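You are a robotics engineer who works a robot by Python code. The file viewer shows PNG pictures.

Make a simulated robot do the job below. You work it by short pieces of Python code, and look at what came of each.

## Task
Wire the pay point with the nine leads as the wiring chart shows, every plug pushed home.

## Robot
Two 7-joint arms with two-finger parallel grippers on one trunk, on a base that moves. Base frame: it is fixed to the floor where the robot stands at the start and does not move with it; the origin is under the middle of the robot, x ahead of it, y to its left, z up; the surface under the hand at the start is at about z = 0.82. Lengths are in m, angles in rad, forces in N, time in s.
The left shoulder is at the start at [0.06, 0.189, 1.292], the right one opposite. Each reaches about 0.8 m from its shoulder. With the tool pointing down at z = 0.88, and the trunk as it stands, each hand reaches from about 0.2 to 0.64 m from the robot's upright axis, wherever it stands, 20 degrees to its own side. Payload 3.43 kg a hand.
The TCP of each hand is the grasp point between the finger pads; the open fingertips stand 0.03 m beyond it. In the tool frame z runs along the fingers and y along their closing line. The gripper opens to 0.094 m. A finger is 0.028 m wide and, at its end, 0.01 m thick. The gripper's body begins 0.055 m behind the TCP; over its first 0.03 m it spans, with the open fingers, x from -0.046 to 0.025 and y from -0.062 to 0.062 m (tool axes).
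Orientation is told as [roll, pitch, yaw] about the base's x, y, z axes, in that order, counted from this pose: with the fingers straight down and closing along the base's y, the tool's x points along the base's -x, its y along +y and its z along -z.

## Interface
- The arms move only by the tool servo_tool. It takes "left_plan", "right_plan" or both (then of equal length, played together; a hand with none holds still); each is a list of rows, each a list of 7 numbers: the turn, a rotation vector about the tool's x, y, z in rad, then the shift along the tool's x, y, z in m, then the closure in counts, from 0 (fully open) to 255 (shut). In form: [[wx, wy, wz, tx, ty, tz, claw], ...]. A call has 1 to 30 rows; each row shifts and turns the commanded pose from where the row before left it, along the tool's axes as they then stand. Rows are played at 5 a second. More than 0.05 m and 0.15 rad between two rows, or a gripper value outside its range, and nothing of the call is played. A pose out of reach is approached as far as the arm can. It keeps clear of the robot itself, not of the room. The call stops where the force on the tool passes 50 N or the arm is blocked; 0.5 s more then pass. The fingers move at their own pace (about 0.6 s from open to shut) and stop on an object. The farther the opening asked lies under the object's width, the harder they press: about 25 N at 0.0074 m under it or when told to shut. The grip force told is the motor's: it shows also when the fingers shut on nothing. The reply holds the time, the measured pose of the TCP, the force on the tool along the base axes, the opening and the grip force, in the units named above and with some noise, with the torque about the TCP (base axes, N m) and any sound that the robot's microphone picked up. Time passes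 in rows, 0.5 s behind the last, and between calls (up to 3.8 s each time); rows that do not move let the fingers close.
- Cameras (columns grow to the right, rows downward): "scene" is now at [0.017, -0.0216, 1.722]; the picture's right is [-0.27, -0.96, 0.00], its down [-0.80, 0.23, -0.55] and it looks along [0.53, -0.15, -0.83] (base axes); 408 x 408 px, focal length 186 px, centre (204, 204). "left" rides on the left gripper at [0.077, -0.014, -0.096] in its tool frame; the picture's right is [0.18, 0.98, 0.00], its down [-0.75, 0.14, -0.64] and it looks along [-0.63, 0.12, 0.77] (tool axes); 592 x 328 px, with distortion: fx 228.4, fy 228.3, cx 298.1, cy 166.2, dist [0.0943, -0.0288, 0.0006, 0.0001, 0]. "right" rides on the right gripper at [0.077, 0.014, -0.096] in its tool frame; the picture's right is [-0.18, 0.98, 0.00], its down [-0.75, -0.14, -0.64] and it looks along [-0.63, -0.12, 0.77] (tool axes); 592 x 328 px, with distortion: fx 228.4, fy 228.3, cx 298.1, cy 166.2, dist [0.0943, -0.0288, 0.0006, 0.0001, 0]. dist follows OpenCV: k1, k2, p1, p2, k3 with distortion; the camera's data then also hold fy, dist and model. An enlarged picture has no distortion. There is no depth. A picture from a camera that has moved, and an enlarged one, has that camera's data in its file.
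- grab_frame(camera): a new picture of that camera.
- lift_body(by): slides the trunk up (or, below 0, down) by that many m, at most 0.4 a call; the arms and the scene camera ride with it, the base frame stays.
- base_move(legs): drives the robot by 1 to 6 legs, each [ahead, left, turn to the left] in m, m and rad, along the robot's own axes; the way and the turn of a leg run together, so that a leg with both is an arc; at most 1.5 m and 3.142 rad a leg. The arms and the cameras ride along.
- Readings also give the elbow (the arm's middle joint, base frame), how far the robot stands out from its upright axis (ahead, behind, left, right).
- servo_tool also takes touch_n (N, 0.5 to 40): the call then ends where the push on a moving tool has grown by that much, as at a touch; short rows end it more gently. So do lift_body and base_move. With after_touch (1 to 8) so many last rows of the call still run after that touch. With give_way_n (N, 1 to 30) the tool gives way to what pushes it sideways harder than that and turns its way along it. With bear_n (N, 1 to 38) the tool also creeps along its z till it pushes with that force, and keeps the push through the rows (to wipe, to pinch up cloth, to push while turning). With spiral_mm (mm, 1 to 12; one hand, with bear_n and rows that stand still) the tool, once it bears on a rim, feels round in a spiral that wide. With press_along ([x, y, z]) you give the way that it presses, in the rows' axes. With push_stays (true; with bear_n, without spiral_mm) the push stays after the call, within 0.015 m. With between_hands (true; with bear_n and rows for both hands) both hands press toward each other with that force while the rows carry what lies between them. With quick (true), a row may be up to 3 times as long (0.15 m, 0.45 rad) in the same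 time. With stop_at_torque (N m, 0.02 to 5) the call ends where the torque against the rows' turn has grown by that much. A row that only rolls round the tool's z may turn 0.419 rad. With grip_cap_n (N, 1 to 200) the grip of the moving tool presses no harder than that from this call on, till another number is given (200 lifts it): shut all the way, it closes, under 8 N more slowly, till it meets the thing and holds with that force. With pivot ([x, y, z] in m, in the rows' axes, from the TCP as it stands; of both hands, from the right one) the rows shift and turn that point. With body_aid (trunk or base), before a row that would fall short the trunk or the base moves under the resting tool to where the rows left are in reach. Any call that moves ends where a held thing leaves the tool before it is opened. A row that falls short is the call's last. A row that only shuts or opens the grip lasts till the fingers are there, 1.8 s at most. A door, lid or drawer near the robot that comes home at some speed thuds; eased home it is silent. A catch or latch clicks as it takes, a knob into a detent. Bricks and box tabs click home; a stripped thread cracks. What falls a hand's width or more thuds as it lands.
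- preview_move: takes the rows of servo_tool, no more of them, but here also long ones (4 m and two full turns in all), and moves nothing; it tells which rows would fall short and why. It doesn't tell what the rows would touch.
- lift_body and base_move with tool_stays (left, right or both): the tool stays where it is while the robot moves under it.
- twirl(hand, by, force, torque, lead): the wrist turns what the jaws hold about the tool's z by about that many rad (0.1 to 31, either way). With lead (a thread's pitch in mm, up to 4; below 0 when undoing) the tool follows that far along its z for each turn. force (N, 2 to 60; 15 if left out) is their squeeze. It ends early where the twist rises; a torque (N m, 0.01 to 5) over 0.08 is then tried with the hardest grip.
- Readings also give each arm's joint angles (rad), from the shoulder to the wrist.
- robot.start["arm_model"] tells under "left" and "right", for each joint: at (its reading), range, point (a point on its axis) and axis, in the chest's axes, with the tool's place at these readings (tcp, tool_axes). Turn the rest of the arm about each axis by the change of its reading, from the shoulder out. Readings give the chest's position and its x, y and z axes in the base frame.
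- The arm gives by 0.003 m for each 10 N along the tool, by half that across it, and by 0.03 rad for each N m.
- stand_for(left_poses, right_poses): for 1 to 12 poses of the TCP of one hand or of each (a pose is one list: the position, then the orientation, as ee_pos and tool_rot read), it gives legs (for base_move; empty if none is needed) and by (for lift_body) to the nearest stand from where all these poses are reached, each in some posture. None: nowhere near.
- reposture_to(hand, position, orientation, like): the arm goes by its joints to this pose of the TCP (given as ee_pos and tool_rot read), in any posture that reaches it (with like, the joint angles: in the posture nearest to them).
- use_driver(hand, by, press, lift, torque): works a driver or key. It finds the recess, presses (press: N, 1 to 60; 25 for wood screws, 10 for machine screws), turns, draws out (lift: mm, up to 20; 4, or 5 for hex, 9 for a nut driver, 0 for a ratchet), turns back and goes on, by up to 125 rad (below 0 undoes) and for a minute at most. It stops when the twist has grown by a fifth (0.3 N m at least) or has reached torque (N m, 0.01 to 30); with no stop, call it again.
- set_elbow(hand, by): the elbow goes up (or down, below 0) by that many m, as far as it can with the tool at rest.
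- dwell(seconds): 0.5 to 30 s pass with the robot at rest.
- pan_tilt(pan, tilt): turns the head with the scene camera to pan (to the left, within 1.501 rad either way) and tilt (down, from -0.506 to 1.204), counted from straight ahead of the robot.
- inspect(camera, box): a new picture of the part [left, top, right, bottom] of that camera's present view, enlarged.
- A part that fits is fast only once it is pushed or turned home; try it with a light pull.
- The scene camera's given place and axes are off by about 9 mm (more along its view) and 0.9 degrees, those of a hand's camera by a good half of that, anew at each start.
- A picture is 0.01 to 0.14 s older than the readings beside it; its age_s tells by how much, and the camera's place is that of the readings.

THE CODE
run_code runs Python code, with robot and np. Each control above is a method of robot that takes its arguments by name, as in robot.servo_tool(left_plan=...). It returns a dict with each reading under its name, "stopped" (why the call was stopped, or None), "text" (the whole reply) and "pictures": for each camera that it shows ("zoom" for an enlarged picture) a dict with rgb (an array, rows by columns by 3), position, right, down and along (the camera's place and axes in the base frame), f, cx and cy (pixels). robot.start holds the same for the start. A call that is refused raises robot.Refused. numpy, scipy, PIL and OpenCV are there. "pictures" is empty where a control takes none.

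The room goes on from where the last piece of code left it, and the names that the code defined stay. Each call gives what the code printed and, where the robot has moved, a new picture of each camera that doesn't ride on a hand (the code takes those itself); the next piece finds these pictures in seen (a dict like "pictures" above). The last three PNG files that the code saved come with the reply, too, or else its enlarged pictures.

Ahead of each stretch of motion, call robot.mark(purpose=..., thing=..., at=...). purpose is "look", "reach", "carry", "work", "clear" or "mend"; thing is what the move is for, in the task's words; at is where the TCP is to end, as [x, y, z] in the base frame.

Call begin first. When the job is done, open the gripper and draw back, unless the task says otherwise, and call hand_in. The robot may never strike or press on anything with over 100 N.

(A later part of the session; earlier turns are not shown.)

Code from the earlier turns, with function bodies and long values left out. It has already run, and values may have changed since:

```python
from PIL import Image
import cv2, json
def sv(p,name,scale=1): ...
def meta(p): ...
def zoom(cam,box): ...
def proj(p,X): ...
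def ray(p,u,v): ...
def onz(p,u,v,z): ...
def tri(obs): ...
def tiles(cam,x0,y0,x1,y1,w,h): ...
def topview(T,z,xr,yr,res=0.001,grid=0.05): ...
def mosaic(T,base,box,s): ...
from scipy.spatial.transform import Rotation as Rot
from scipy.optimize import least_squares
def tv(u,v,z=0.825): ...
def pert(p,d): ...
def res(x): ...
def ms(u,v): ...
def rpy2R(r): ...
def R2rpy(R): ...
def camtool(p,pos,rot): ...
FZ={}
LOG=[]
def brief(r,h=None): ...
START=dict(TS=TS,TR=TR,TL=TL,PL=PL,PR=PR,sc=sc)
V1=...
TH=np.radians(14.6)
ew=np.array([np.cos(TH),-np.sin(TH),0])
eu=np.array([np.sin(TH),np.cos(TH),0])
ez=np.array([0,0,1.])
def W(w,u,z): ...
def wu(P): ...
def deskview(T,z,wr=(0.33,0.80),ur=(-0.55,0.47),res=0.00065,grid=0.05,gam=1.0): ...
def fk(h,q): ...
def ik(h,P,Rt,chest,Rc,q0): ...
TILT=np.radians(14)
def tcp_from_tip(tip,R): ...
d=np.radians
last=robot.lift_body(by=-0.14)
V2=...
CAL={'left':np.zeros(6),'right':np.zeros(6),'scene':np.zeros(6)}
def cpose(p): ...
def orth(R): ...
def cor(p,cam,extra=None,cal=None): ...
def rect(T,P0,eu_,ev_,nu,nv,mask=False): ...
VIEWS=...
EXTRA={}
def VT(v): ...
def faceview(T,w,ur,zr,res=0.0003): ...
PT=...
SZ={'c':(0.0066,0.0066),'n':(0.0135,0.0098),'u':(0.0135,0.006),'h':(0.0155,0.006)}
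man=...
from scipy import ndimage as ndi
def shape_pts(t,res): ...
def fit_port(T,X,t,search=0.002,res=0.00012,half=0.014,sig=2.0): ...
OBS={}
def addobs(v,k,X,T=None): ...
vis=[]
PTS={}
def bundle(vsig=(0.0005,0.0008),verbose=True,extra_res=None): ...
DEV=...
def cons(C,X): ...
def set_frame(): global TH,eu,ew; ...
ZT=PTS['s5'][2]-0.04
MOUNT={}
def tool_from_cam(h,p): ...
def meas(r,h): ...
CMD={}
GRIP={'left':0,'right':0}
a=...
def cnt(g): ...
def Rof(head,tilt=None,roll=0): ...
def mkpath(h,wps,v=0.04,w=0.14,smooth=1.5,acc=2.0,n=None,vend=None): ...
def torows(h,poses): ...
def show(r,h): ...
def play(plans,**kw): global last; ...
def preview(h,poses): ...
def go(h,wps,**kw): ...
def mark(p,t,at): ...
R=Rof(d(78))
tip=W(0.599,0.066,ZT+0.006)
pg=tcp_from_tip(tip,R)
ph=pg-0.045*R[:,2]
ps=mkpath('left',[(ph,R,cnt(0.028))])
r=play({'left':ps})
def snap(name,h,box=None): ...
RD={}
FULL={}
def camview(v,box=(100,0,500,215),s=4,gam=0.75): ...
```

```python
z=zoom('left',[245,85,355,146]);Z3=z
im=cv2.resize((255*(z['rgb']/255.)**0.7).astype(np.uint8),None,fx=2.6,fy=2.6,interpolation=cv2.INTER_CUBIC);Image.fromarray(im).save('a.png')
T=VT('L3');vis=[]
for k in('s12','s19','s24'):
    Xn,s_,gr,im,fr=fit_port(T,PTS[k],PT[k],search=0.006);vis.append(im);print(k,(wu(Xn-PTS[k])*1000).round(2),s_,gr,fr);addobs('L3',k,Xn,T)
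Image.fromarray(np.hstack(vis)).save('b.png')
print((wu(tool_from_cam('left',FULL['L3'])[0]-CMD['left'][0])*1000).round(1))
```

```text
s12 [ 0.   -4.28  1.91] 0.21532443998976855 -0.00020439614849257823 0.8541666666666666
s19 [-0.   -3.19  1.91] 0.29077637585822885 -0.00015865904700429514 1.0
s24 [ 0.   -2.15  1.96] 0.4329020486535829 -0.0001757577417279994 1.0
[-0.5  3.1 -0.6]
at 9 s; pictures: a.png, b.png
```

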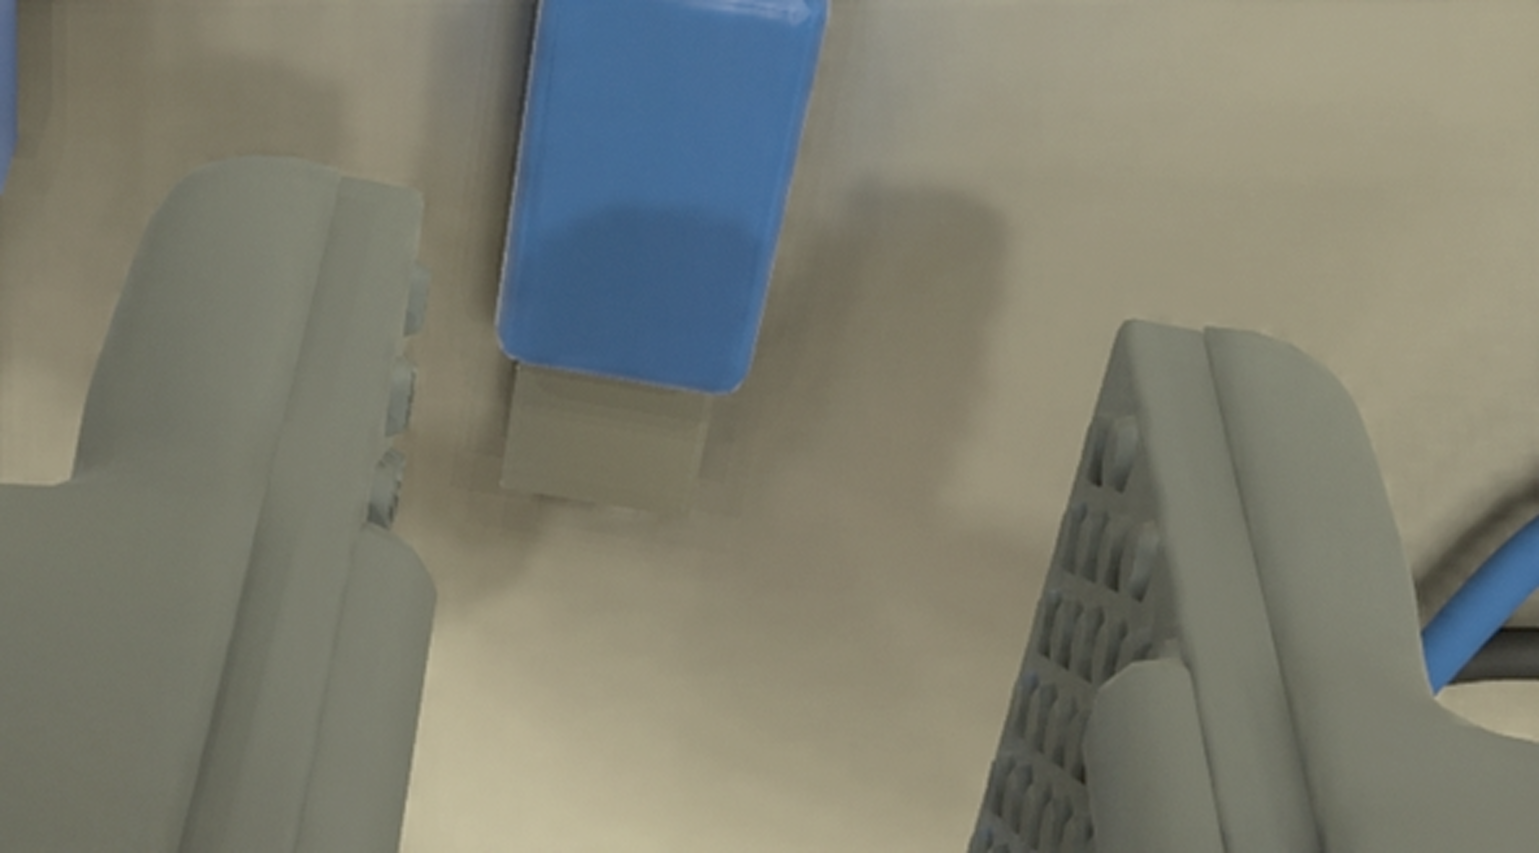

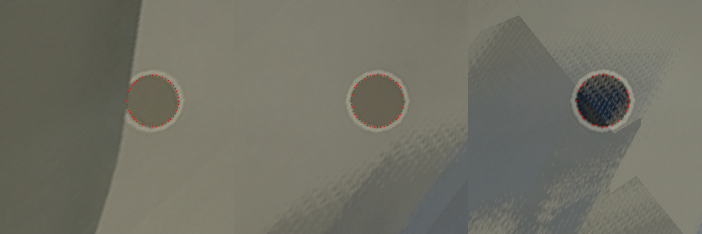

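```python
def nrm(z,u,v): return np.array([(u-z['cx'])/z['f'],(v-z['cy'])/z['f']])
FO=[] # (hand, feature, side, gap, xy)
for h,sy,g,pts in(('left',-1,.0941,dict(r=(393,25),f=(405,305),s=(351,15))),('left',1,.0941,dict(r=(442,48),f=(331,284),s=(475,53))),('right',-1,.0939,dict(r=(361,73),f=(472,306),s=(327,76))),('right',1,.0939,dict(r=(417,61),f=(404,341),s=(458,52)))):
    for k,(u,v) in pts.items(): FO.append((h,k,sy,g,nrm(FZ[h,sy],u/1.4,v/1.4)))
for sy,pts in((-1,dict(r=(422,190),s=(340,176))),(1,dict(r=(1125,319),s=(1204,327)))):
    for k,(u,v) in pts.items(): FO.append(('left',k,sy,.0276,nrm(Z3,u/2.6,v/2.6)))
def camT(h,C=None):
    c=CAL[h] if C is None else C[h];o,R=MOUNT[h];return o+R@c[:3],R@Rot.from_rotvec(c[3:]).as_matrix()
FPRI={'r':([.014,.002,.03],[.001,.003,.002]),'f':([-.014,.002,.03],[.001,.003,.002]),'s':([.014,.005,.03],[.001,.004,.002])}
FEST={}
def fing_res(C):
    r=[]
    for k,(m,sg) in FPRI.items():
        A=[np.diag(1/np.array(sg))];b=[np.array(m)/np.array(sg)]
        for h,kk,sy,g,xy in FO:
            if kk!=k: continue
            o,R=camT(h,C);M=np.array([R[:,0]-xy[0]*R[:,2],R[:,1]-xy[1]*R[:,2]])/0.00025
            A.append(M*np.array([1,sy,1]));b.append(M@(o-np.array([0,sy*g/2,0])))
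        A=np.vstack(A);b=np.concatenate(b);x=np.linalg.lstsq(A,b,rcond=None)[0];FEST[k]=x;r+=list(A@x-b)
    return np.array(r)
allres=lambda C,X:np.r_[cons(C,X),fing_res(C)]
s=bundle(vsig=(0.0008,0.001),extra_res=allres);set_frame();print({k:(v*1000).round(1) for k,v in FEST.items()},np.round(fing_res(CAL),1))
```

```text
cost 19.2 n 92 rms mm 0.053
left [ 0.91  4.23  5.68 -4.68 -0.21 -4.69] +- [0.3 0.9 0.9 2.3 1.5 1.2]
right [ 0.81  0.71  7.01 -0.47 -2.76 -4.08] +- [0.2 0.8 0.9 2.  1.2 1.2]
scene [  5.71   4.31 -14.39  -6.6   17.36  -3.75] +- [2.6 4.1 1.3 4.1 2.6 1.5]
L0 [-0.58 -0.19 -0.01  0.44 -0.38 -1.1 ]
R0 [ 0.1  -0.16 -0.28  0.15  0.36  0.28]
S0 [ 0.07  0.01 -0.03 -0.02  0.16  0.05]
R1 [-0.27 -0.15  0.79 -0.09 -0.93 -0.34]
S1 [-0.01 -0.01 -0.02  0.02  0.01 -0.01]
L2 [ 1.    0.48  0.59 -0.46  0.54  0.78]
R2 [ 0.17  0.16 -0.09 -0.01  0.45  0.25]
S2 [ 0.04  0.07 -0.2  -0.07  0.01 -0.08]
L3 [ 0.25  0.14 -0.69 -0.11  0.09 -0.07]
b5 [668.9 383.7 863.3] [0.8 0.7 1.2]
bnet [668.9 343.7 863.3] [0.8 0.6 1.2]
r12 [658.9 284.  863.3] [0.7 0.6 1.2]
lan1 [658.9 244.  863.3] [0.7 0.5 1.2]
lan2 [659.  204.  863.3] [0.7 0.5 1.2]
s5 [659.1 147.  863.3] [0.7 0.5 1.2]
s12 [659.1 107.  863.3] [0.7 0.5 1.2]
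s19 [659.2  67.  863.3] [0.7 0.5 1.2]
s24 [659.2  27.  863.3] [0.7 0.5 1.2]
tnet [649.3 -30.  863.3] [0.7 0.5 1.2]
t19 [649.3 -69.9 863.3] [0.7 0.5 1.2]
tprint [ 649.4 -109.9  863.3] [0.7 0.5 1.2]
tcard [ 649.4 -149.9  863.3] [0.7 0.5 1.2]
tscr [ 649.4 -189.9  863.3] [0.8 0.5 1.2]
p24 [ 649.5 -259.4  863.3] [0.8 0.5 1.2]
pdata [ 649.6 -299.4  863.3] [0.9 0.5 1.2]
rdata [ 659.7 -381.4  863.3] [1.  0.7 1.2]
scr [ 679.9 -458.4  863.3] [1.1 0.8 1.2]
TH 12.688742975045603
{'r': array([14.1,  0.9, 29.2]), 'f': array([-13.7,   1. ,  29.6]), 's': array([14.1,  4.3, 29.5])} [ 0.1 -0.4 -0.4 -0.1 -0.3 -0.4  0.1 -0.1 -0.1 -0.1  0.1 -0.   0.2  0.3
  0.   0.3 -0.3 -0.2 -0.1 -0.2 -0.3  0.4  0.2  0.6  0.2 -0.8  0.1 -0.2
 -0.3  0.4 -0.1 -0.1 -0.1 -0.1  0.2 -0.1  0.1 -0.1 -0.5  0.1  0.4]
at 9 s; pictures: none, as the robot has not moved
```

```python
from scipy.spatial import ConvexHull
def virt(T,X,half=0.035,n=500):
    """pinhole picture aimed at X, upright"""
    o=np.array(T[0]['position']);a=X-o;D=np.linalg.norm(a);a/=D
    up=-np.array(T[0]['down']) if False else ez
    r=np.cross(a,up);r/=np.linalg.norm(r);dn=np.cross(a,r);f=n/2*D/half
    im,m=rect(T,o+a+(r+dn)*(0.5-n/2)/f,r/f,dn/f,n,n,mask=True)
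    return dict(rgb=im,mask=m,position=o,right=r,down=dn,along=a,f=f,cx=n/2-.5,cy=n/2-.5)
_sp=np.array([[np.cos(a)*np.cos(b),np.sin(a)*np.cos(b),np.sin(b)] for a in np.arange(16)*np.pi/8 for b in np.arange(-3,4)*np.pi/8]+[[0,0,1],[0,0,-1]])
def rbox(x0,x1,w,h,r):
    c=np.array([[x,y,z] for x in(x0+r,x1-r) for y in(-w/2+r,w/2-r) for z in(-h/2+r,h/2-r)])
    return (c[:,None]+r*_sp[None]).reshape(-1,3) if r>0 else c
def prism(xs,rs,n=16,ph=0): return np.array([[x,r*np.cos(a),r*np.sin(a)] for x,r in zip(xs,rs) for a in ph+np.arange(n)*2*np.pi/n])
# plug frame: origin at the middle of the body's front, x toward the tip, z up
DIM={'n':dict(L=.026,W=.016,H=.014,r=.0015,l=.012,w=.012,h=.008),'u':dict(L=.026,W=.019,H=.009,r=.0015,l=.011,w=.012,h=.0045),'h':dict(L=.027,W=.022,H=.010,r=.0015,l=.009,w=.014,h=.0045),'c':dict(L=.028,W=.011,H=.011,r=0,l=.009,w=.0055,h=.0055,ph=np.pi/8,n=8)}
def parts(t,D):
    if t=='c':
        rr=D['w']/2;an=np.linspace(0,np.pi/2,6)
        body=prism([-D['L'],0],[D['W']/2/np.cos(np.pi/D['n'])]*2,D['n'],D['ph']);tong=prism([0]+list(D['l']-rr+rr*np.sin(an)),[rr]+list(rr*np.cos(an)+1e-5))
    else:
        body=rbox(-D['L'],0,D['W'],D['H'],D['r']);tong=rbox(0,D['l'],D['w'],D['h'],0)
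    rel=prism([-D['L'],-D['L']-.008],[D.get('r0',.0036),D.get('r1',.0026)])
    return [body,tong,rel]
def hullpts(p,V,step=3.0):
    q=proj(p,V);hv=ConvexHull(q).vertices;out=[]
    for i,j in zip(hv,np.roll(hv,-1)):
        e=q[j]-q[i];L=np.linalg.norm(e)
        if L<1e-6: continue
        nn=np.array([e[1],-e[0]])/L;m=int(L/step+np.random.RandomState(i).rand())
        for s_ in (np.arange(m)+.5)/max(m,1): out.append((i,j,s_,nn[0],nn[1]))
    return np.array(out),q[hv]
def inside(poly,pts,mar=0):
    c=poly.astype(np.float32).reshape(-1,1,2);return np.array([cv2.pointPolygonTest(c,(float(a),float(b)),True)>-mar for a,b in pts])
def prep(p,sig=1.0):
    g=np.log(p['rgb'].astype(float)+20);p['gx']=np.stack([ndi.gaussian_filter(g[...,i],sig,order=(0,1)) for i in range(3)]);p['gy']=np.stack([ndi.gaussian_filter(g[...,i],sig,order=(1,0)) for i in range(3)]);return p
def edges(p,Vs,rng,occ=()):
    H=[hullpts(p,V) for V in Vs];out=[]
    for k,(S,poly) in enumerate(H):
        if len(S)==0: continue
        V=Vs[k];i=S[:,0].astype(int);j=S[:,1].astype(int);q=proj(p,V[i]+(V[j]-V[i])*S[:,2:3]);N=S[:,3:5];ok=np.ones(len(q),bool)
        for kk,(_,pl) in enumerate(H):
            if kk!=k and not(k==0 and kk==1): ok&=~inside(pl,q,2)
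        for pl in occ: ok&=~inside(pl,q,3)
        ts=np.arange(-rng,rng+.1,.5);Q=q[:,None]+N[:,None]*ts[None,:,None];co=[Q[...,1],Q[...,0]]
        G=np.sqrt(sum((ndi.map_coordinates(p['gx'][c],co,order=1)*N[:,:1]+ndi.map_coordinates(p['gy'][c],co,order=1)*N[:,1:])**2 for c in range(3)))
        G=ndi.uniform_filter1d(G,3,axis=0,mode='wrap')
        b=np.argmax(G*np.exp(-.5*(ts/(rng*.9))**2),1);b=np.clip(b,1,len(ts)-2);ar=np.arange(len(b));g0,g1,g2=G[ar,b-1],G[ar,b],G[ar,b+1]
        off=ts[b]+.5*np.clip(.5*(g0-g2)/np.minimum(g0-2*g1+g2,-1e-9),-1,1);wt=np.clip(g1/0.06,0,1)**1.0*(g1>0.012)
        ok&=(wt>0)&(ndi.map_coordinates(p['mask'].astype(float),[q[:,1],q[:,0]],order=1)>.99)
        out.append((k,i[ok],j[ok],S[ok,2:3],N[ok],(q+N*off[:,None])[ok],wt[ok]))
    return out
def fitmodel(views,fun,x0,sig,rngs=(14,8,5,3,3),occs=None,pw=(1,1,.5)):
    """fun(x,iview)-> list of world vertex arrays"""
    x=np.array(x0,float);sig=np.array(sig,float)
    for rng in rngs:
        E=[edges(p,fun(x,n_),rng,occs[n_] if occs else ()) for n_,p in enumerate(views)]
        def f(y):
            y=x0+y*sig;r=[]
            for n_,(p,e) in enumerate(zip(views,E)):
                Vs=fun(y,n_)
                for k,i,j,s_,N,tg,wt in e:
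                    if len(i)==0: continue
                    V=Vs[k];dd=((proj(p,V[i]+(V[j]-V[i])*s_)-tg)*N).sum(1);c=max(rng/4,.8)
                    r.append(dd/(1+(dd/c)**2)**.35*wt*.5*pw[k]*p.get('wt',1))
            return np.concatenate(r+[(y-x0)/sig])
        s=least_squares(f,(x-x0)/sig,diff_step=None,max_nfev=15);x=x0+s.x*sig
    sd=np.sqrt(np.diag(np.linalg.inv(s.jac.T@s.jac)))*sig
    return x,sd,E
def overlay(p,Vs,E=None,occ=(),s=1,gam=.7):
    im=cv2.resize((255*(p['rgb']/255.)**gam).astype(np.uint8),None,fx=s,fy=s,interpolation=cv2.INTER_CUBIC)
    for V in Vs:
        q=proj(p,V);q=q[ConvexHull(q).vertices];cv2.polylines(im,[(((q+.5)*s-.5)*16).astype(np.int32)],True,(0,255,0),1,cv2.LINE_AA,4)
    for pl in occ: cv2.polylines(im,[(pl*s*16).astype(np.int32)],True,(255,0,255),1,cv2.LINE_AA,4)
    return im
def Rplug(head,pitch=0,roll=0): return Rot.from_euler('xyz',[roll,pitch,head-TH]).as_matrix()
def fitdims(t,w,u,hd,vs,keys):
    D=DIM[t];c=W(w,u,ZT+D['H']/2)-Rplug(d(hd))[:,0]*.011
    views=[prep(virt(VT(v),c,.032,400),1.3) for v in vs]
    def fun(x,n_):
        DD=dict(D);DD.update(zip(keys,x[4:]));R=Rplug(x[3]);return [W(*x[:3])+V@R.T for V in parts(t,DD)]
    x0=np.array([w,u,ZT+D['H']/2,d(hd)]+[D[k] for k in keys])
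    x,sd,E=fitmodel(views,fun,x0,[.004,.004,.002,.1]+[.002]*len(keys),rngs=(20,14,8,5,3,3))
    print(t,(x[:3]*1000).round(1),np.degrees(x[3]).round(1),dict(zip(keys,(x[4:]*1000).round(2))),(sd*1000).round(2))
    return x,np.hstack([overlay(p,fun(x,0)) for p in views])
ZT=0.8235
K=['L','W','H','l','w','h']
x1,i1=fitdims('n',.603,.081,78,['L3','R2','R1','L0'],K)
x2,i2=fitdims('u',.566,-.253,105,['R0','R2','R1','S2'],K)
x3,i3=fitdims('h',.461,-.170,96,['R0','R2','R1','S2'],K)
x4,i4=fitdims('c',.486,-.074,-90,['R0','R2','R1','S2'],['L','W','l','w'])
Image.fromarray(np.vstack([i1,i2,i3,i4])).save('a.png')
```

```text
n [605.   83.7 827.7] 78.8 {'L': np.float64(27.44), 'W': np.float64(14.6), 'H': np.float64(12.73), 'l': np.float64(11.45), 'w': np.float64(11.85), 'h': np.float64(7.52)} [0.04 0.07 0.06 1.6  0.1  0.06 0.13 0.12 0.11 0.23]
u [ 567.4 -254.9  829.8] 104.9 {'L': np.float64(27.21), 'W': np.float64(19.07), 'H': np.float64(3.73), 'l': np.float64(9.62), 'w': np.float64(9.83), 'h': np.float64(2.7)} [0.11 0.06 0.19 2.25 0.12 0.18 0.36 0.08 0.28 0.48]
h [ 462.4 -169.9  827.5] 96.1 {'L': np.float64(27.56), 'W': np.float64(20.18), 'H': np.float64(8.61), 'l': np.float64(7.82), 'w': np.float64(12.03), 'h': np.float64(1.15)} [0.06 0.04 0.16 2.15 0.07 0.14 0.41 0.07 0.28 0.72]
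c [486.9 -72.9 828. ] -89.0 {'L': np.float64(27.54), 'W': np.float64(10.23), 'l': np.float64(8.26), 'w': np.float64(2.44)} [0.09 0.1  0.22 2.09 0.13 0.04 0.14 0.12]
at 9 s; pictures: a.png
```

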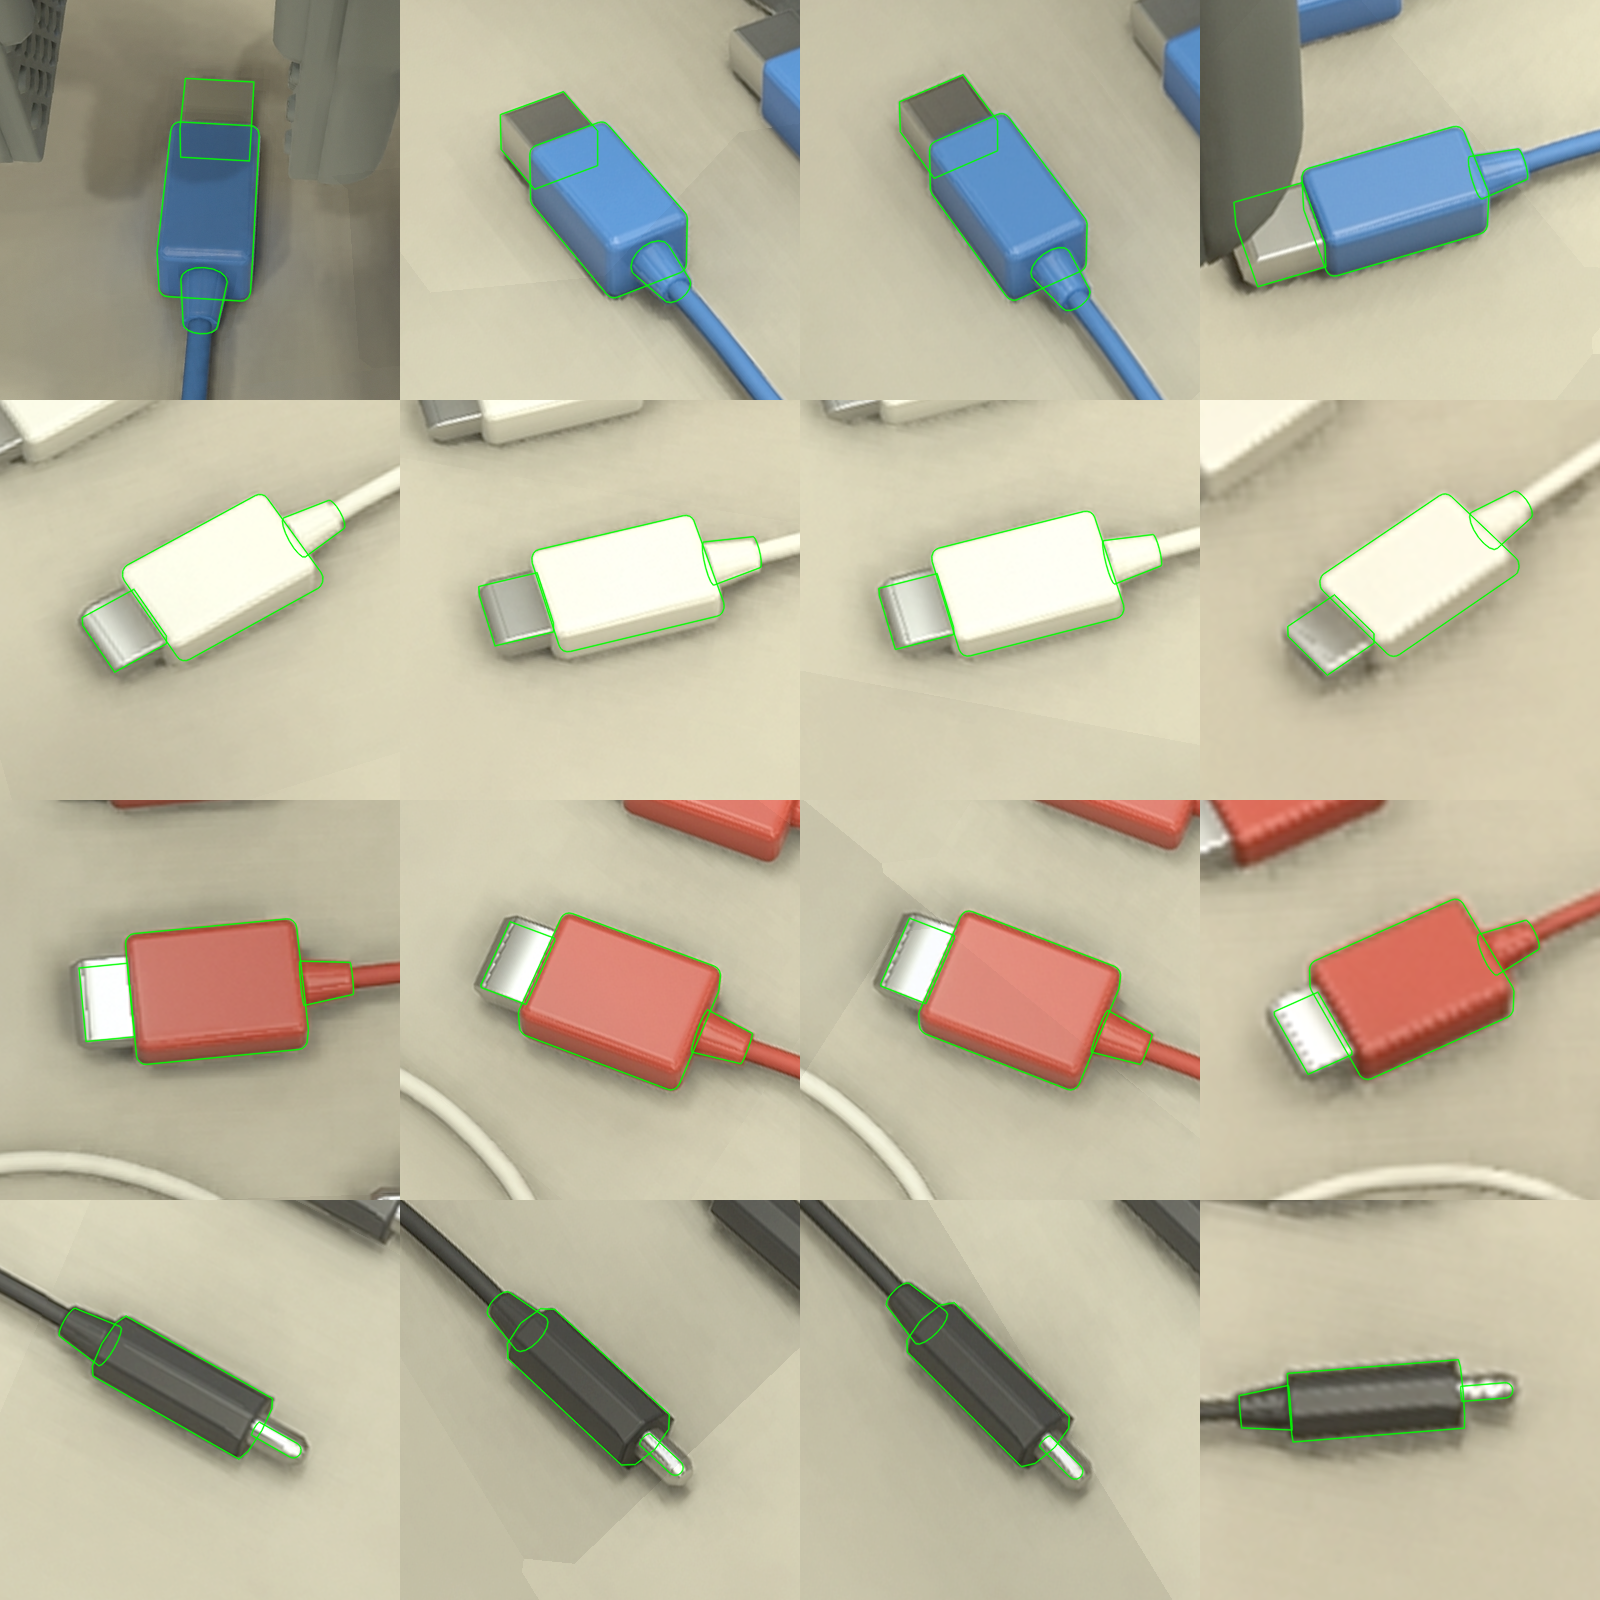

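```python
DIM={'n':dict(L=.0275,W=.0147,H=.0125,r=.0012,l=.0115,w=.0118,h=.0078),'u':dict(L=.0275,W=.018,H=.008,r=.0012,l=.0102,w=.012,h=.0045),'h':dict(L=.0275,W=.0202,H=.0085,r=.0012,l=.009,w=.014,h=.0045),'c':dict(L=.0277,W=.0103,H=.0103,r=0,l=.0095,w=.0055,h=.0055,ph=np.pi/8,n=8)}
ZT=0.8225
def truepose(v):
    h=VIEWS[v][0];o,R=cpose(cor(VIEWS[v][1][0],h,EXTRA.get(v)));oc,Rc_=camT(h);Rt=R@Rc_.T;return o-Rt@oc,Rt
def rebase(v):
    h=VIEWS[v][0];p,R=truepose(v);print('true-cmd',(wu(p-CMD[h][0])*1000).round(2),(wu(Rot.from_matrix(R@CMD[h][1].T).as_rotvec())*1000).round(1));CMD[h]=(p,R)
rebase('L3')
def grasp_pose(front,head,back=0.018,clear=0.0012,tilt=None,roll=0):
    tl=TILT if tilt is None else tilt;R=Rof(head,tl,roll);tip=np.array(front)-Rplug(head)[:,0]*back;tip[2]=ZT+clear+0.014*np.sin(tl)
    return tcp_from_tip(tip,R),R
pg,R=grasp_pose(W(*x1[:3]),x1[3],clear=0.0018)
mark('reach','blue lead, near plug',pg)
ps=mkpath('left',[(pg-0.02*R[:,2],R,None,0.015),(pg,R,None,0.008)],smooth=1.5);ps+=[(pg,R,255)]
r=play({'left':ps})
snap('L4','left');Image.fromarray(camview('L4')).save('a.png')
```

```text
true-cmd [-0.84  2.67 -0.07] [-0.2 -3.9  1. ]
t=10.7 left stop=None tip(wuz)=[600.5  63.6 828.1] err=[-0.8 -2.6  0.4] roterr=[ 6.  5. -4.] F(wuz)=[-0.1 -1.1 -0.1] M=[ 0.01  0.02 -0.03] gap=0.0139 grip=25.1 q=[-0.33  1.    0.28  1.23 -0.38  0.71  2.03]
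   >> left joints allow a turn about the tool's z of: [5.061, -0.873]
at 11 s; pictures: scene, a.png
```

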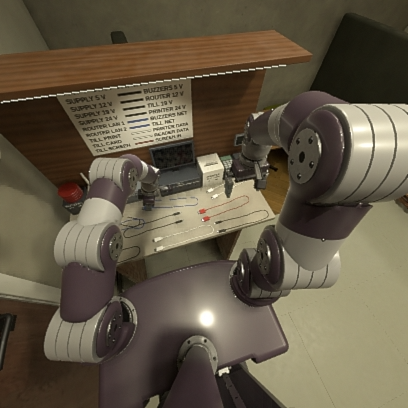

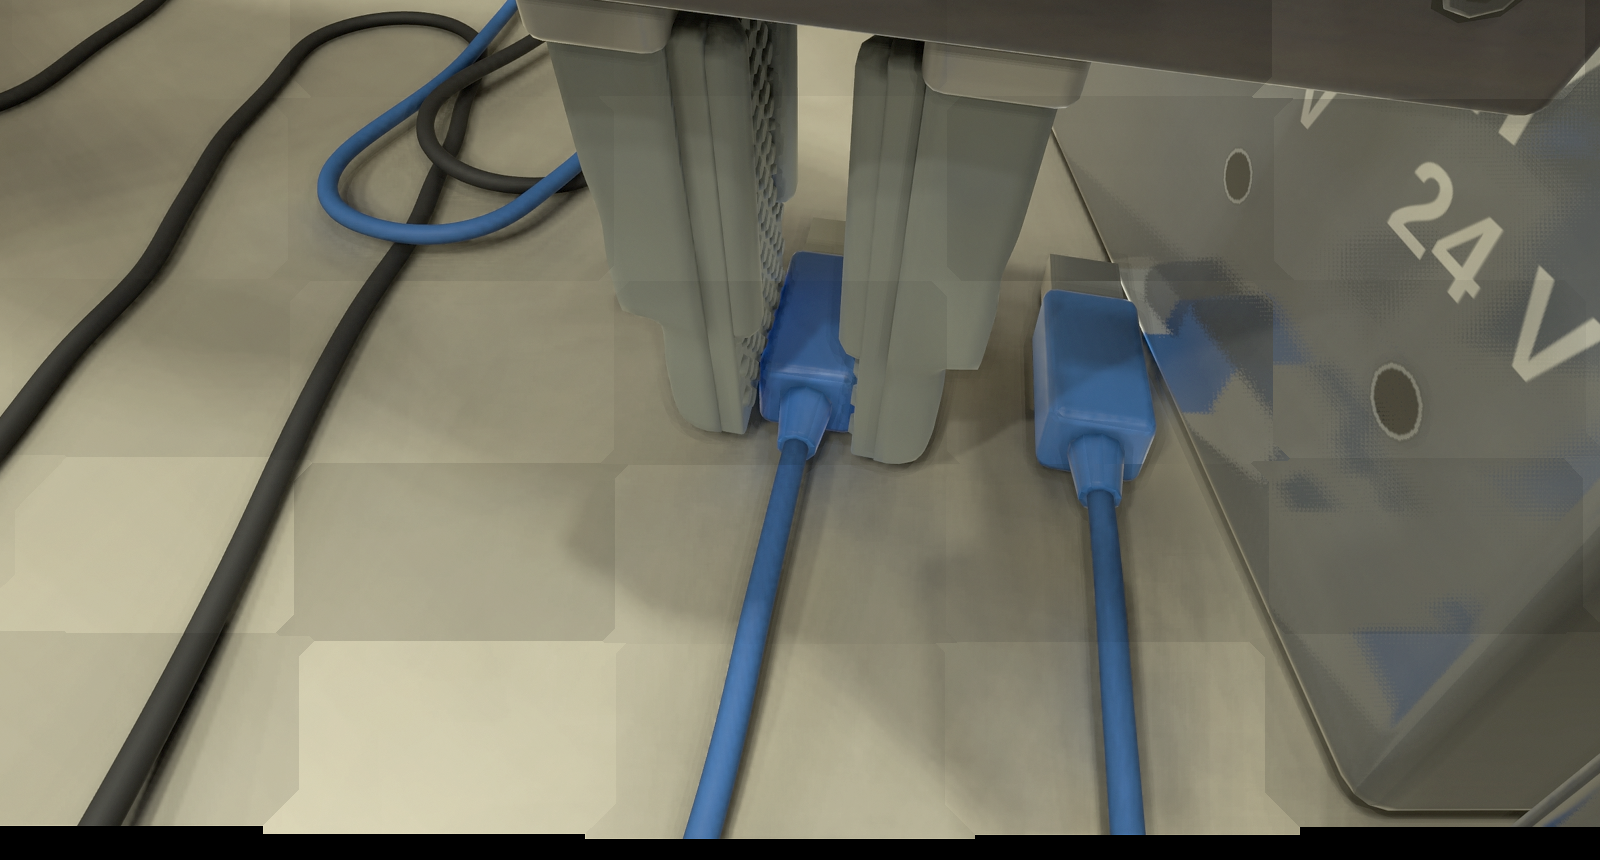

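```python
def fingers(p,R,g,side):
    a=np.array([[x,side*y,z] for x in(-.0145,.0145) for y in(g/2-.0002,g/2+.0105) for z in(-.03,.0298)])
    b=np.array([[x,side*y,z] for x in(-.0145,.0145) for y in(g/2-.0016,g/2+.018) for z in(-.03,.012)])
    return [p+a@R.T,p+b@R.T]
def hull2(p,V): q=proj(p,V);return q[ConvexHull(q).vertices]
def locate(v,ks,search=0.005,do_bundle=True,showim=None):
    T=VT(v);vis=[]
    for k in ks:
        Xn,s_,gr,im,fr=fit_port(T,PTS[k],PT[k],search=search);good=s_>0.15 and abs(gr+0.0002)<0.0005 and max(fr,1-fr)>0.85
        print(k,(wu(Xn-PTS[k])*1000).round(2),round(s_,2),round(gr*1000,2),round(fr,2),'ok' if good else 'skip');vis.append(im)
        if good: addobs(v,k,Xn,T)
    if do_bundle: bundle(vsig=(0.0008,0.001),extra_res=allres,verbose=False);print('extra',(EXTRA.get(v,np.zeros(6))*1000).round(2))
    return np.hstack(vis)
vis=locate('L4',['s19','s24'])
p,R=truepose('L4');print((wu(p-CMD['left'][0])*1000).round(2),(wu(Rot.from_matrix(R@CMD['left'][1].T).as_rotvec())*1000).round(1))
def Rhold(tilt): # plug axes in the tool frame when the plug is level
    return Rof(0,tilt).T@Rplug(0)
def inhand(v,t,x0,sig=(.003,.0004,.0008,.02,.008,.01),tilt=None,others=(),rngs=(14,8,5,3,3)):
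    """x: front of the body relative to the fingertip centre along (plug x,y,z), pitch, yaw, roll"""
    h=VIEWS[v][0];p,R=truepose(v);g=RD[v][h+'_finger_gap'];Rh=R@Rhold(TILT if tilt is None else tilt);tip=p+.03*R[:,2]
    def pose(x): return tip+Rh@x[:3],Rh@Rot.from_euler('xyz',[x[5],x[3],x[4]]).as_matrix()
    def fun(x,n_): a,B=pose(x);return [a+V@B.T for V in parts(t,DIM[t])]
    c=tip+Rh@(np.array(x0[:3])-[.011,0,0]);views=[prep(virt(VT(v),c,.026,440),1.3)];occs=[[hull2(views[0],V) for V in fingers(p,R,g,-1 if h=='left' else 1)]]
    for o in others:
        q=prep(virt(VT(o),c,.026,440),2.0);q['wt']=.5;views.append(q);side=np.sign((q['position']-p)@R[:,1]);occs.append([hull2(q,V) for V in fingers(p,R,g,side)])
    x,sd,E=fitmodel(views,fun,np.array(x0,float),sig,occs=occs,rngs=rngs)
    a,B=pose(x);print('inhand',(x*1000).round(2),'+-',(sd*1000).round(2),'front',(wu(a)*1000).round(1))
    return x,np.hstack([overlay(q,fun(x,0),occ=oc,s=2) for q,oc in zip(views,occs)])
Rh=R@Rhold(TILT);x0=np.r_[Rh.T@(W(*x1[:3])-(p+.03*R[:,2])),0,0,0];print((x0*1000).round(2));x0[1]=0
xh,im=inhand('L4','n',x0);Image.fromarray(im).save('a.png')
```

```text
s19 [ 0.   -1.99 -0.13] 0.31 -0.08 1.0 ok
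s24 [ 0.   -1.89 -0.21] 0.32 -0.09 1.0 ok
extra [ 0.14  0.75  0.73 -0.04  0.09 -0.07]
[ 1.6  -2.89  0.35] [ 3.1  2.3 -5.5]
[20.44  2.2  -0.44  0.    0.    0.  ]
inhand [ 20.54  -0.03  -0.86 -22.     1.52  -2.19] +- [0.54 0.12 0.47 9.65 3.71 8.21] front [607.2  83.3 827.2]
at 11 s; pictures: a.png
```

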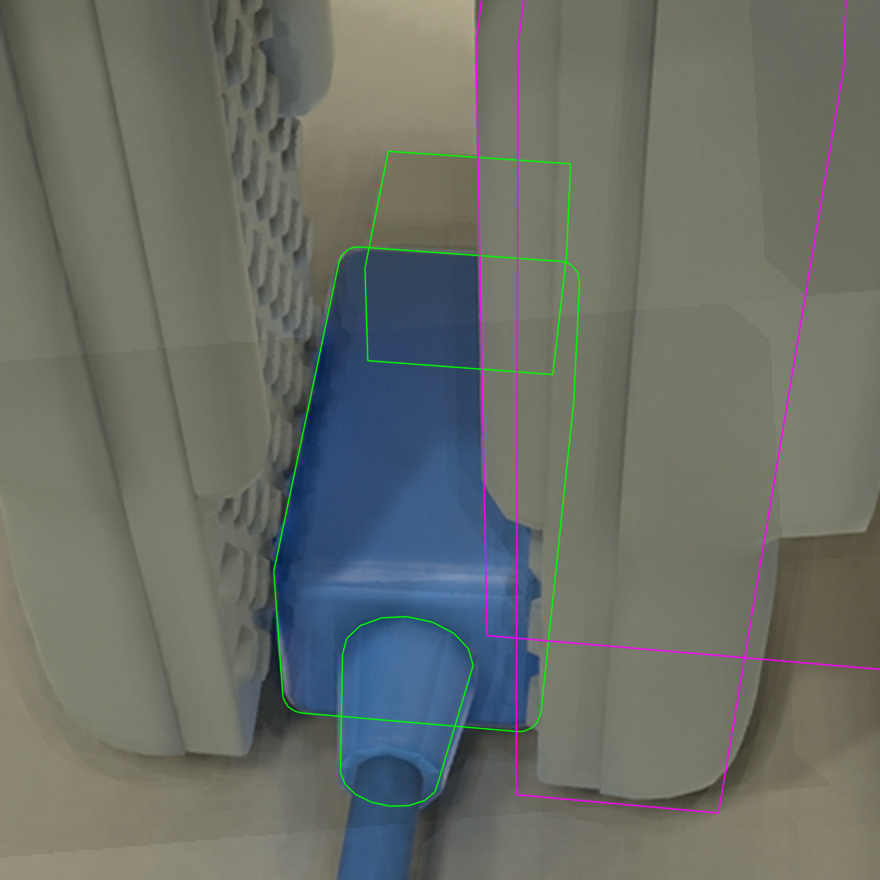

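```python
def port_pose(k,xh,gap,tilt=None):
    """TCP pose with the plug's tip `gap` in front of the face (negative: inside)"""
    t=PT[k];Rh=Rhold(TILT if tilt is None else tilt);Bp=Rh@Rot.from_euler('xyz',[xh[5],xh[3],xh[4]]).as_matrix();a=np.array([0,0,.03])+Rh@xh[:3]
    R=Rplug(0)@Bp.T;front=PTS[k]-ew*(gap+DIM[t]['l']);return front-R@a,R
p,R=truepose('L4');CMD['left']=((p+CMD['left'][0]+wu([0,0,0]))/2*0+p,R)
xh=np.array([.0205,0,-.0005,-.008,0,0])
P,Rp=port_pose('lan2',xh,0.012)
p0,R0_=CMD['left']
Rm=Rof(d(70))
mark('carry','blue lead to ROUTER LAN 2',P)
wps=[(p0+ez*0.03-ew*0.004,R0_,None,0.02),(P-ew*0.015-eu*0.02+ez*0.012,Rof(d(8)),None),(P,Rp,None,0.012)]
ps=mkpath('left',wps,v=.03,w=.13,smooth=2.5);print(len(ps));preview('left',ps)
r=play({'left':ps})
snap('L5','left');Image.fromarray(camview('L5')).save('a.png')
def scene_desk(name,z=None):
    VIEWS[name]=('scene',tiles('scene',50,150,290,270,68,68));return deskview(VT(name),z or ZT+.003,(0.33,0.74))
Image.fromarray(scene_desk('S5')).save('b.png')
```

```text
16
preview: every row is in reach
t=14.9 left stop=None tip(wuz)=[613.4 203.9 862. ] err=[-1.9  0.8 -1.3] roterr=[-4.  1.  9.] F(wuz)=[-0.7  0.2 -0.1] M=[ 0.03  0.01 -0.01] gap=0.0139 grip=25.3 q=[ 0.1   0.8   0.22  1.66  0.07  0.22 -0.13]
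   >> left joints allow a turn about the tool's z of: [2.793, -3.142]
at 15 s; pictures: scene, a.png, b.png
```

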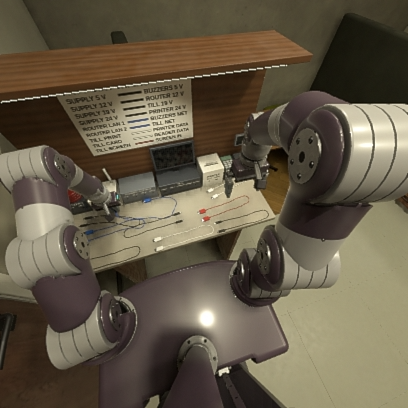

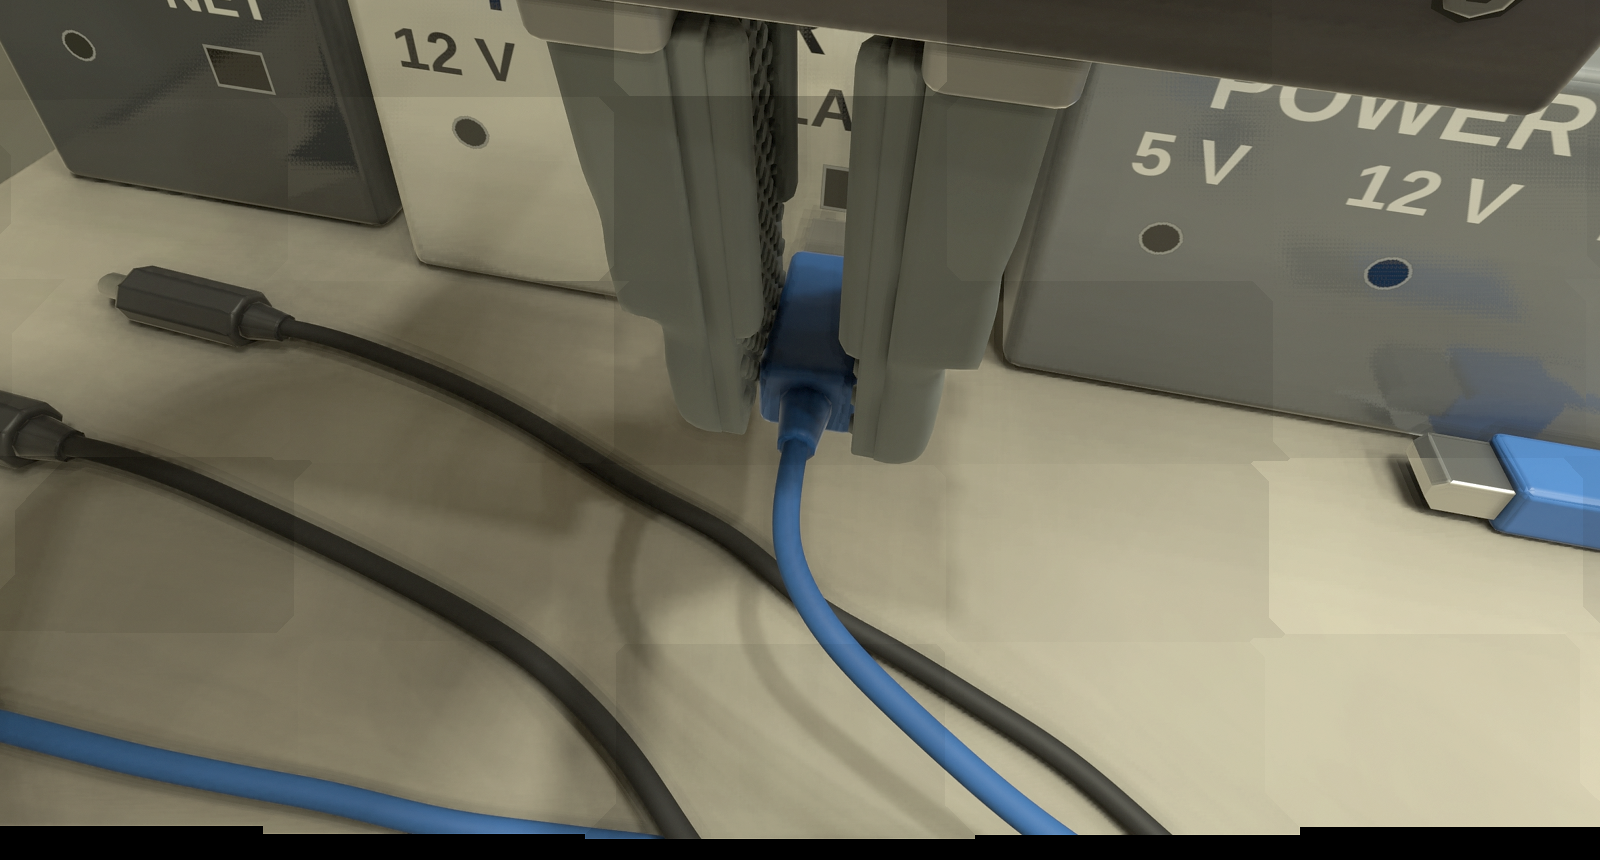

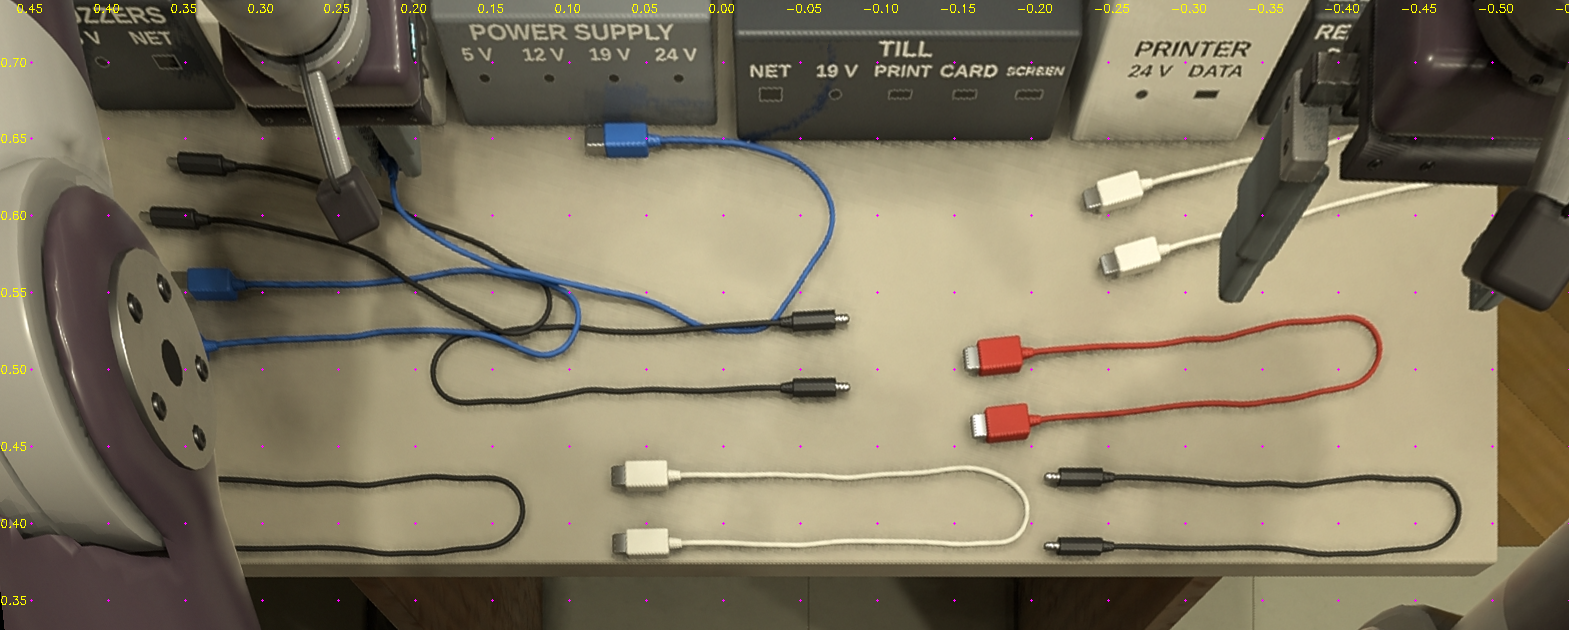

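```python
vis=locate('L5',['b5','bnet','r12','s5','s12','s19'])
def errs(v):
    h=VIEWS[v][0];p,R=truepose(v);print('true-cmd',(wu(p-CMD[h][0])*1000).round(2),(wu(Rot.from_matrix(R@CMD[h][1].T).as_rotvec())*1000).round(1))
errs('L5')
snap('R5','right');vis2=locate('R5',['s5','s12','s19','s24','tscr','p24','pdata','rdata','scr'])
s=bundle(vsig=(0.0008,0.001),extra_res=allres);set_frame()
xh5,im=inhand('L5','n',xh,others=['R5']);Image.fromarray(im).save('a.png')
xh5b,im=inhand('L5','n',xh)
print((wu(PTS['lan2'])*1000).round(1))
```

```text
b5 [-0.    1.25 -1.33] 0.43 -0.07 1.0 ok
bnet [-0.    0.84 -1.39] 0.4 -0.33 1.0 ok
r12 [ 0.    0.42 -1.55] 0.38 -0.03 1.0 ok
s5 [ 0.   -0.88 -1.76] 0.38 -0.05 1.0 ok
s12 [ 0.   -1.25 -1.85] 0.46 -0.06 1.0 ok
s19 [ 0.   -1.68 -1.93] 0.36 -0.05 1.0 ok
extra [ 0.23  1.01  0.45 -0.13 -0.12 -0.82]
true-cmd [-2.1   0.22 -0.84] [-4.1 -0.4  6.3]
s5 [ 0.    1.16 -0.64] 0.34 -0.14 1.0 ok
s12 [ 0.    1.06 -0.63] 0.34 -0.15 1.0 ok
s19 [-0.    0.99 -0.65] 0.35 -0.12 1.0 ok
s24 [-0.    0.91 -0.68] 0.37 -0.17 1.0 ok
tscr [ 0.    0.47 -0.66] 0.4 -0.24 1.0 ok
p24 [ 0.    0.27 -0.71] 0.34 -0.08 1.0 ok
pdata [ 0.    0.12 -0.69] 0.39 -0.21 1.0 ok
rdata [-0.    0.03 -0.72] 0.39 -0.3 1.0 ok
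scr [ 0.   -0.19 -0.6 ] 0.39 -0.3 1.0 ok
extra [-0.05  0.32  0.45 -0.21 -0.05  0.02]
cost 23.4 n 109 rms mm 0.05
left [ 0.9   4.34  6.55 -3.25 -0.35 -4.98] +- [0.2 0.8 0.8 1.9 1.3 1. ]
right [ 0.9   0.76  7.76  0.35 -3.02 -4.4 ] +- [0.2 0.8 0.8 1.7 1.  1.1]
scene [  5.28   4.57 -13.73  -6.82  17.9   -4.05] +- [2.6 4.1 1.3 4.  2.6 1.4]
L0 [-0.67 -0.37  0.03  0.42 -0.24 -0.8 ]
R0 [ 0.03 -0.25 -0.41  0.24  0.42  0.32]
S0 [ 0.05  0.02 -0.01 -0.04  0.14  0.07]
R1 [-0.3  -0.19  0.64 -0.06 -0.97 -0.43]
S1 [-0.02 -0.02 -0.02  0.04 -0.   -0.04]
L2 [ 0.95  0.21  0.52 -0.45  0.57  1.18]
R2 [ 0.07  0.02 -0.29  0.08  0.42  0.19]
S2 [ 0.06  0.07 -0.22 -0.07  0.04 -0.07]
L3 [ 0.46 -0.53 -1.12 -0.03  0.06  0.04]
L4 [ 0.37  0.52  0.69 -0.01  0.13 -0.05]
L5 [ 0.23  1.    0.44 -0.12 -0.13 -0.83]
R5 [-0.05  0.32  0.45 -0.21 -0.05  0.02]
b5 [669.  382.8 862.3] [0.7 0.5 1.1]
bnet [669.1 342.8 862.3] [0.6 0.5 1.1]
r12 [659.  283.2 862.3] [0.6 0.5 1.1]
lan1 [659.  243.2 862.3] [0.5 0.4 1.1]
lan2 [659.1 203.2 862.3] [0.5 0.4 1.1]
s5 [659.1 146.2 862.3] [0.5 0.4 1.1]
s12 [659.2 106.2 862.3] [0.5 0.4 1.1]
s19 [659.2  66.3 862.3] [0.5 0.4 1.1]
s24 [659.2  26.3 862.3] [0.5 0.4 1.1]
tnet [649.2 -30.7 862.3] [0.5 0.4 1.1]
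t19 [649.2 -70.7 862.3] [0.6 0.4 1.1]
tprint [ 649.2 -110.7  862.3] [0.6 0.4 1.1]
tcard [ 649.3 -150.7  862.3] [0.6 0.4 1.1]
tscr [ 649.3 -190.6  862.3] [0.6 0.4 1.1]
p24 [ 649.3 -260.2  862.3] [0.7 0.4 1.1]
pdata [ 649.4 -300.2  862.3] [0.7 0.4 1.1]
rdata [ 659.4 -382.2  862.3] [0.8 0.6 1.1]
scr [ 679.6 -459.3  862.3] [0.9 0.7 1.1]
TH 12.66751356650574
inhand [20.42  0.03 -0.84 -5.85  9.67 -8.17] +- [ 0.52  0.11  0.43 10.43  3.47  8.72] front [633.7 203.3 861.5]
inhand [20.42  0.03 -0.84 -5.85  9.67 -8.17] +- [ 0.52  0.11  0.43 10.43  3.47  8.72] front [633.7 203.3 861.5]
[659.1 203.  862.3]
at 15 s; pictures: a.png
```

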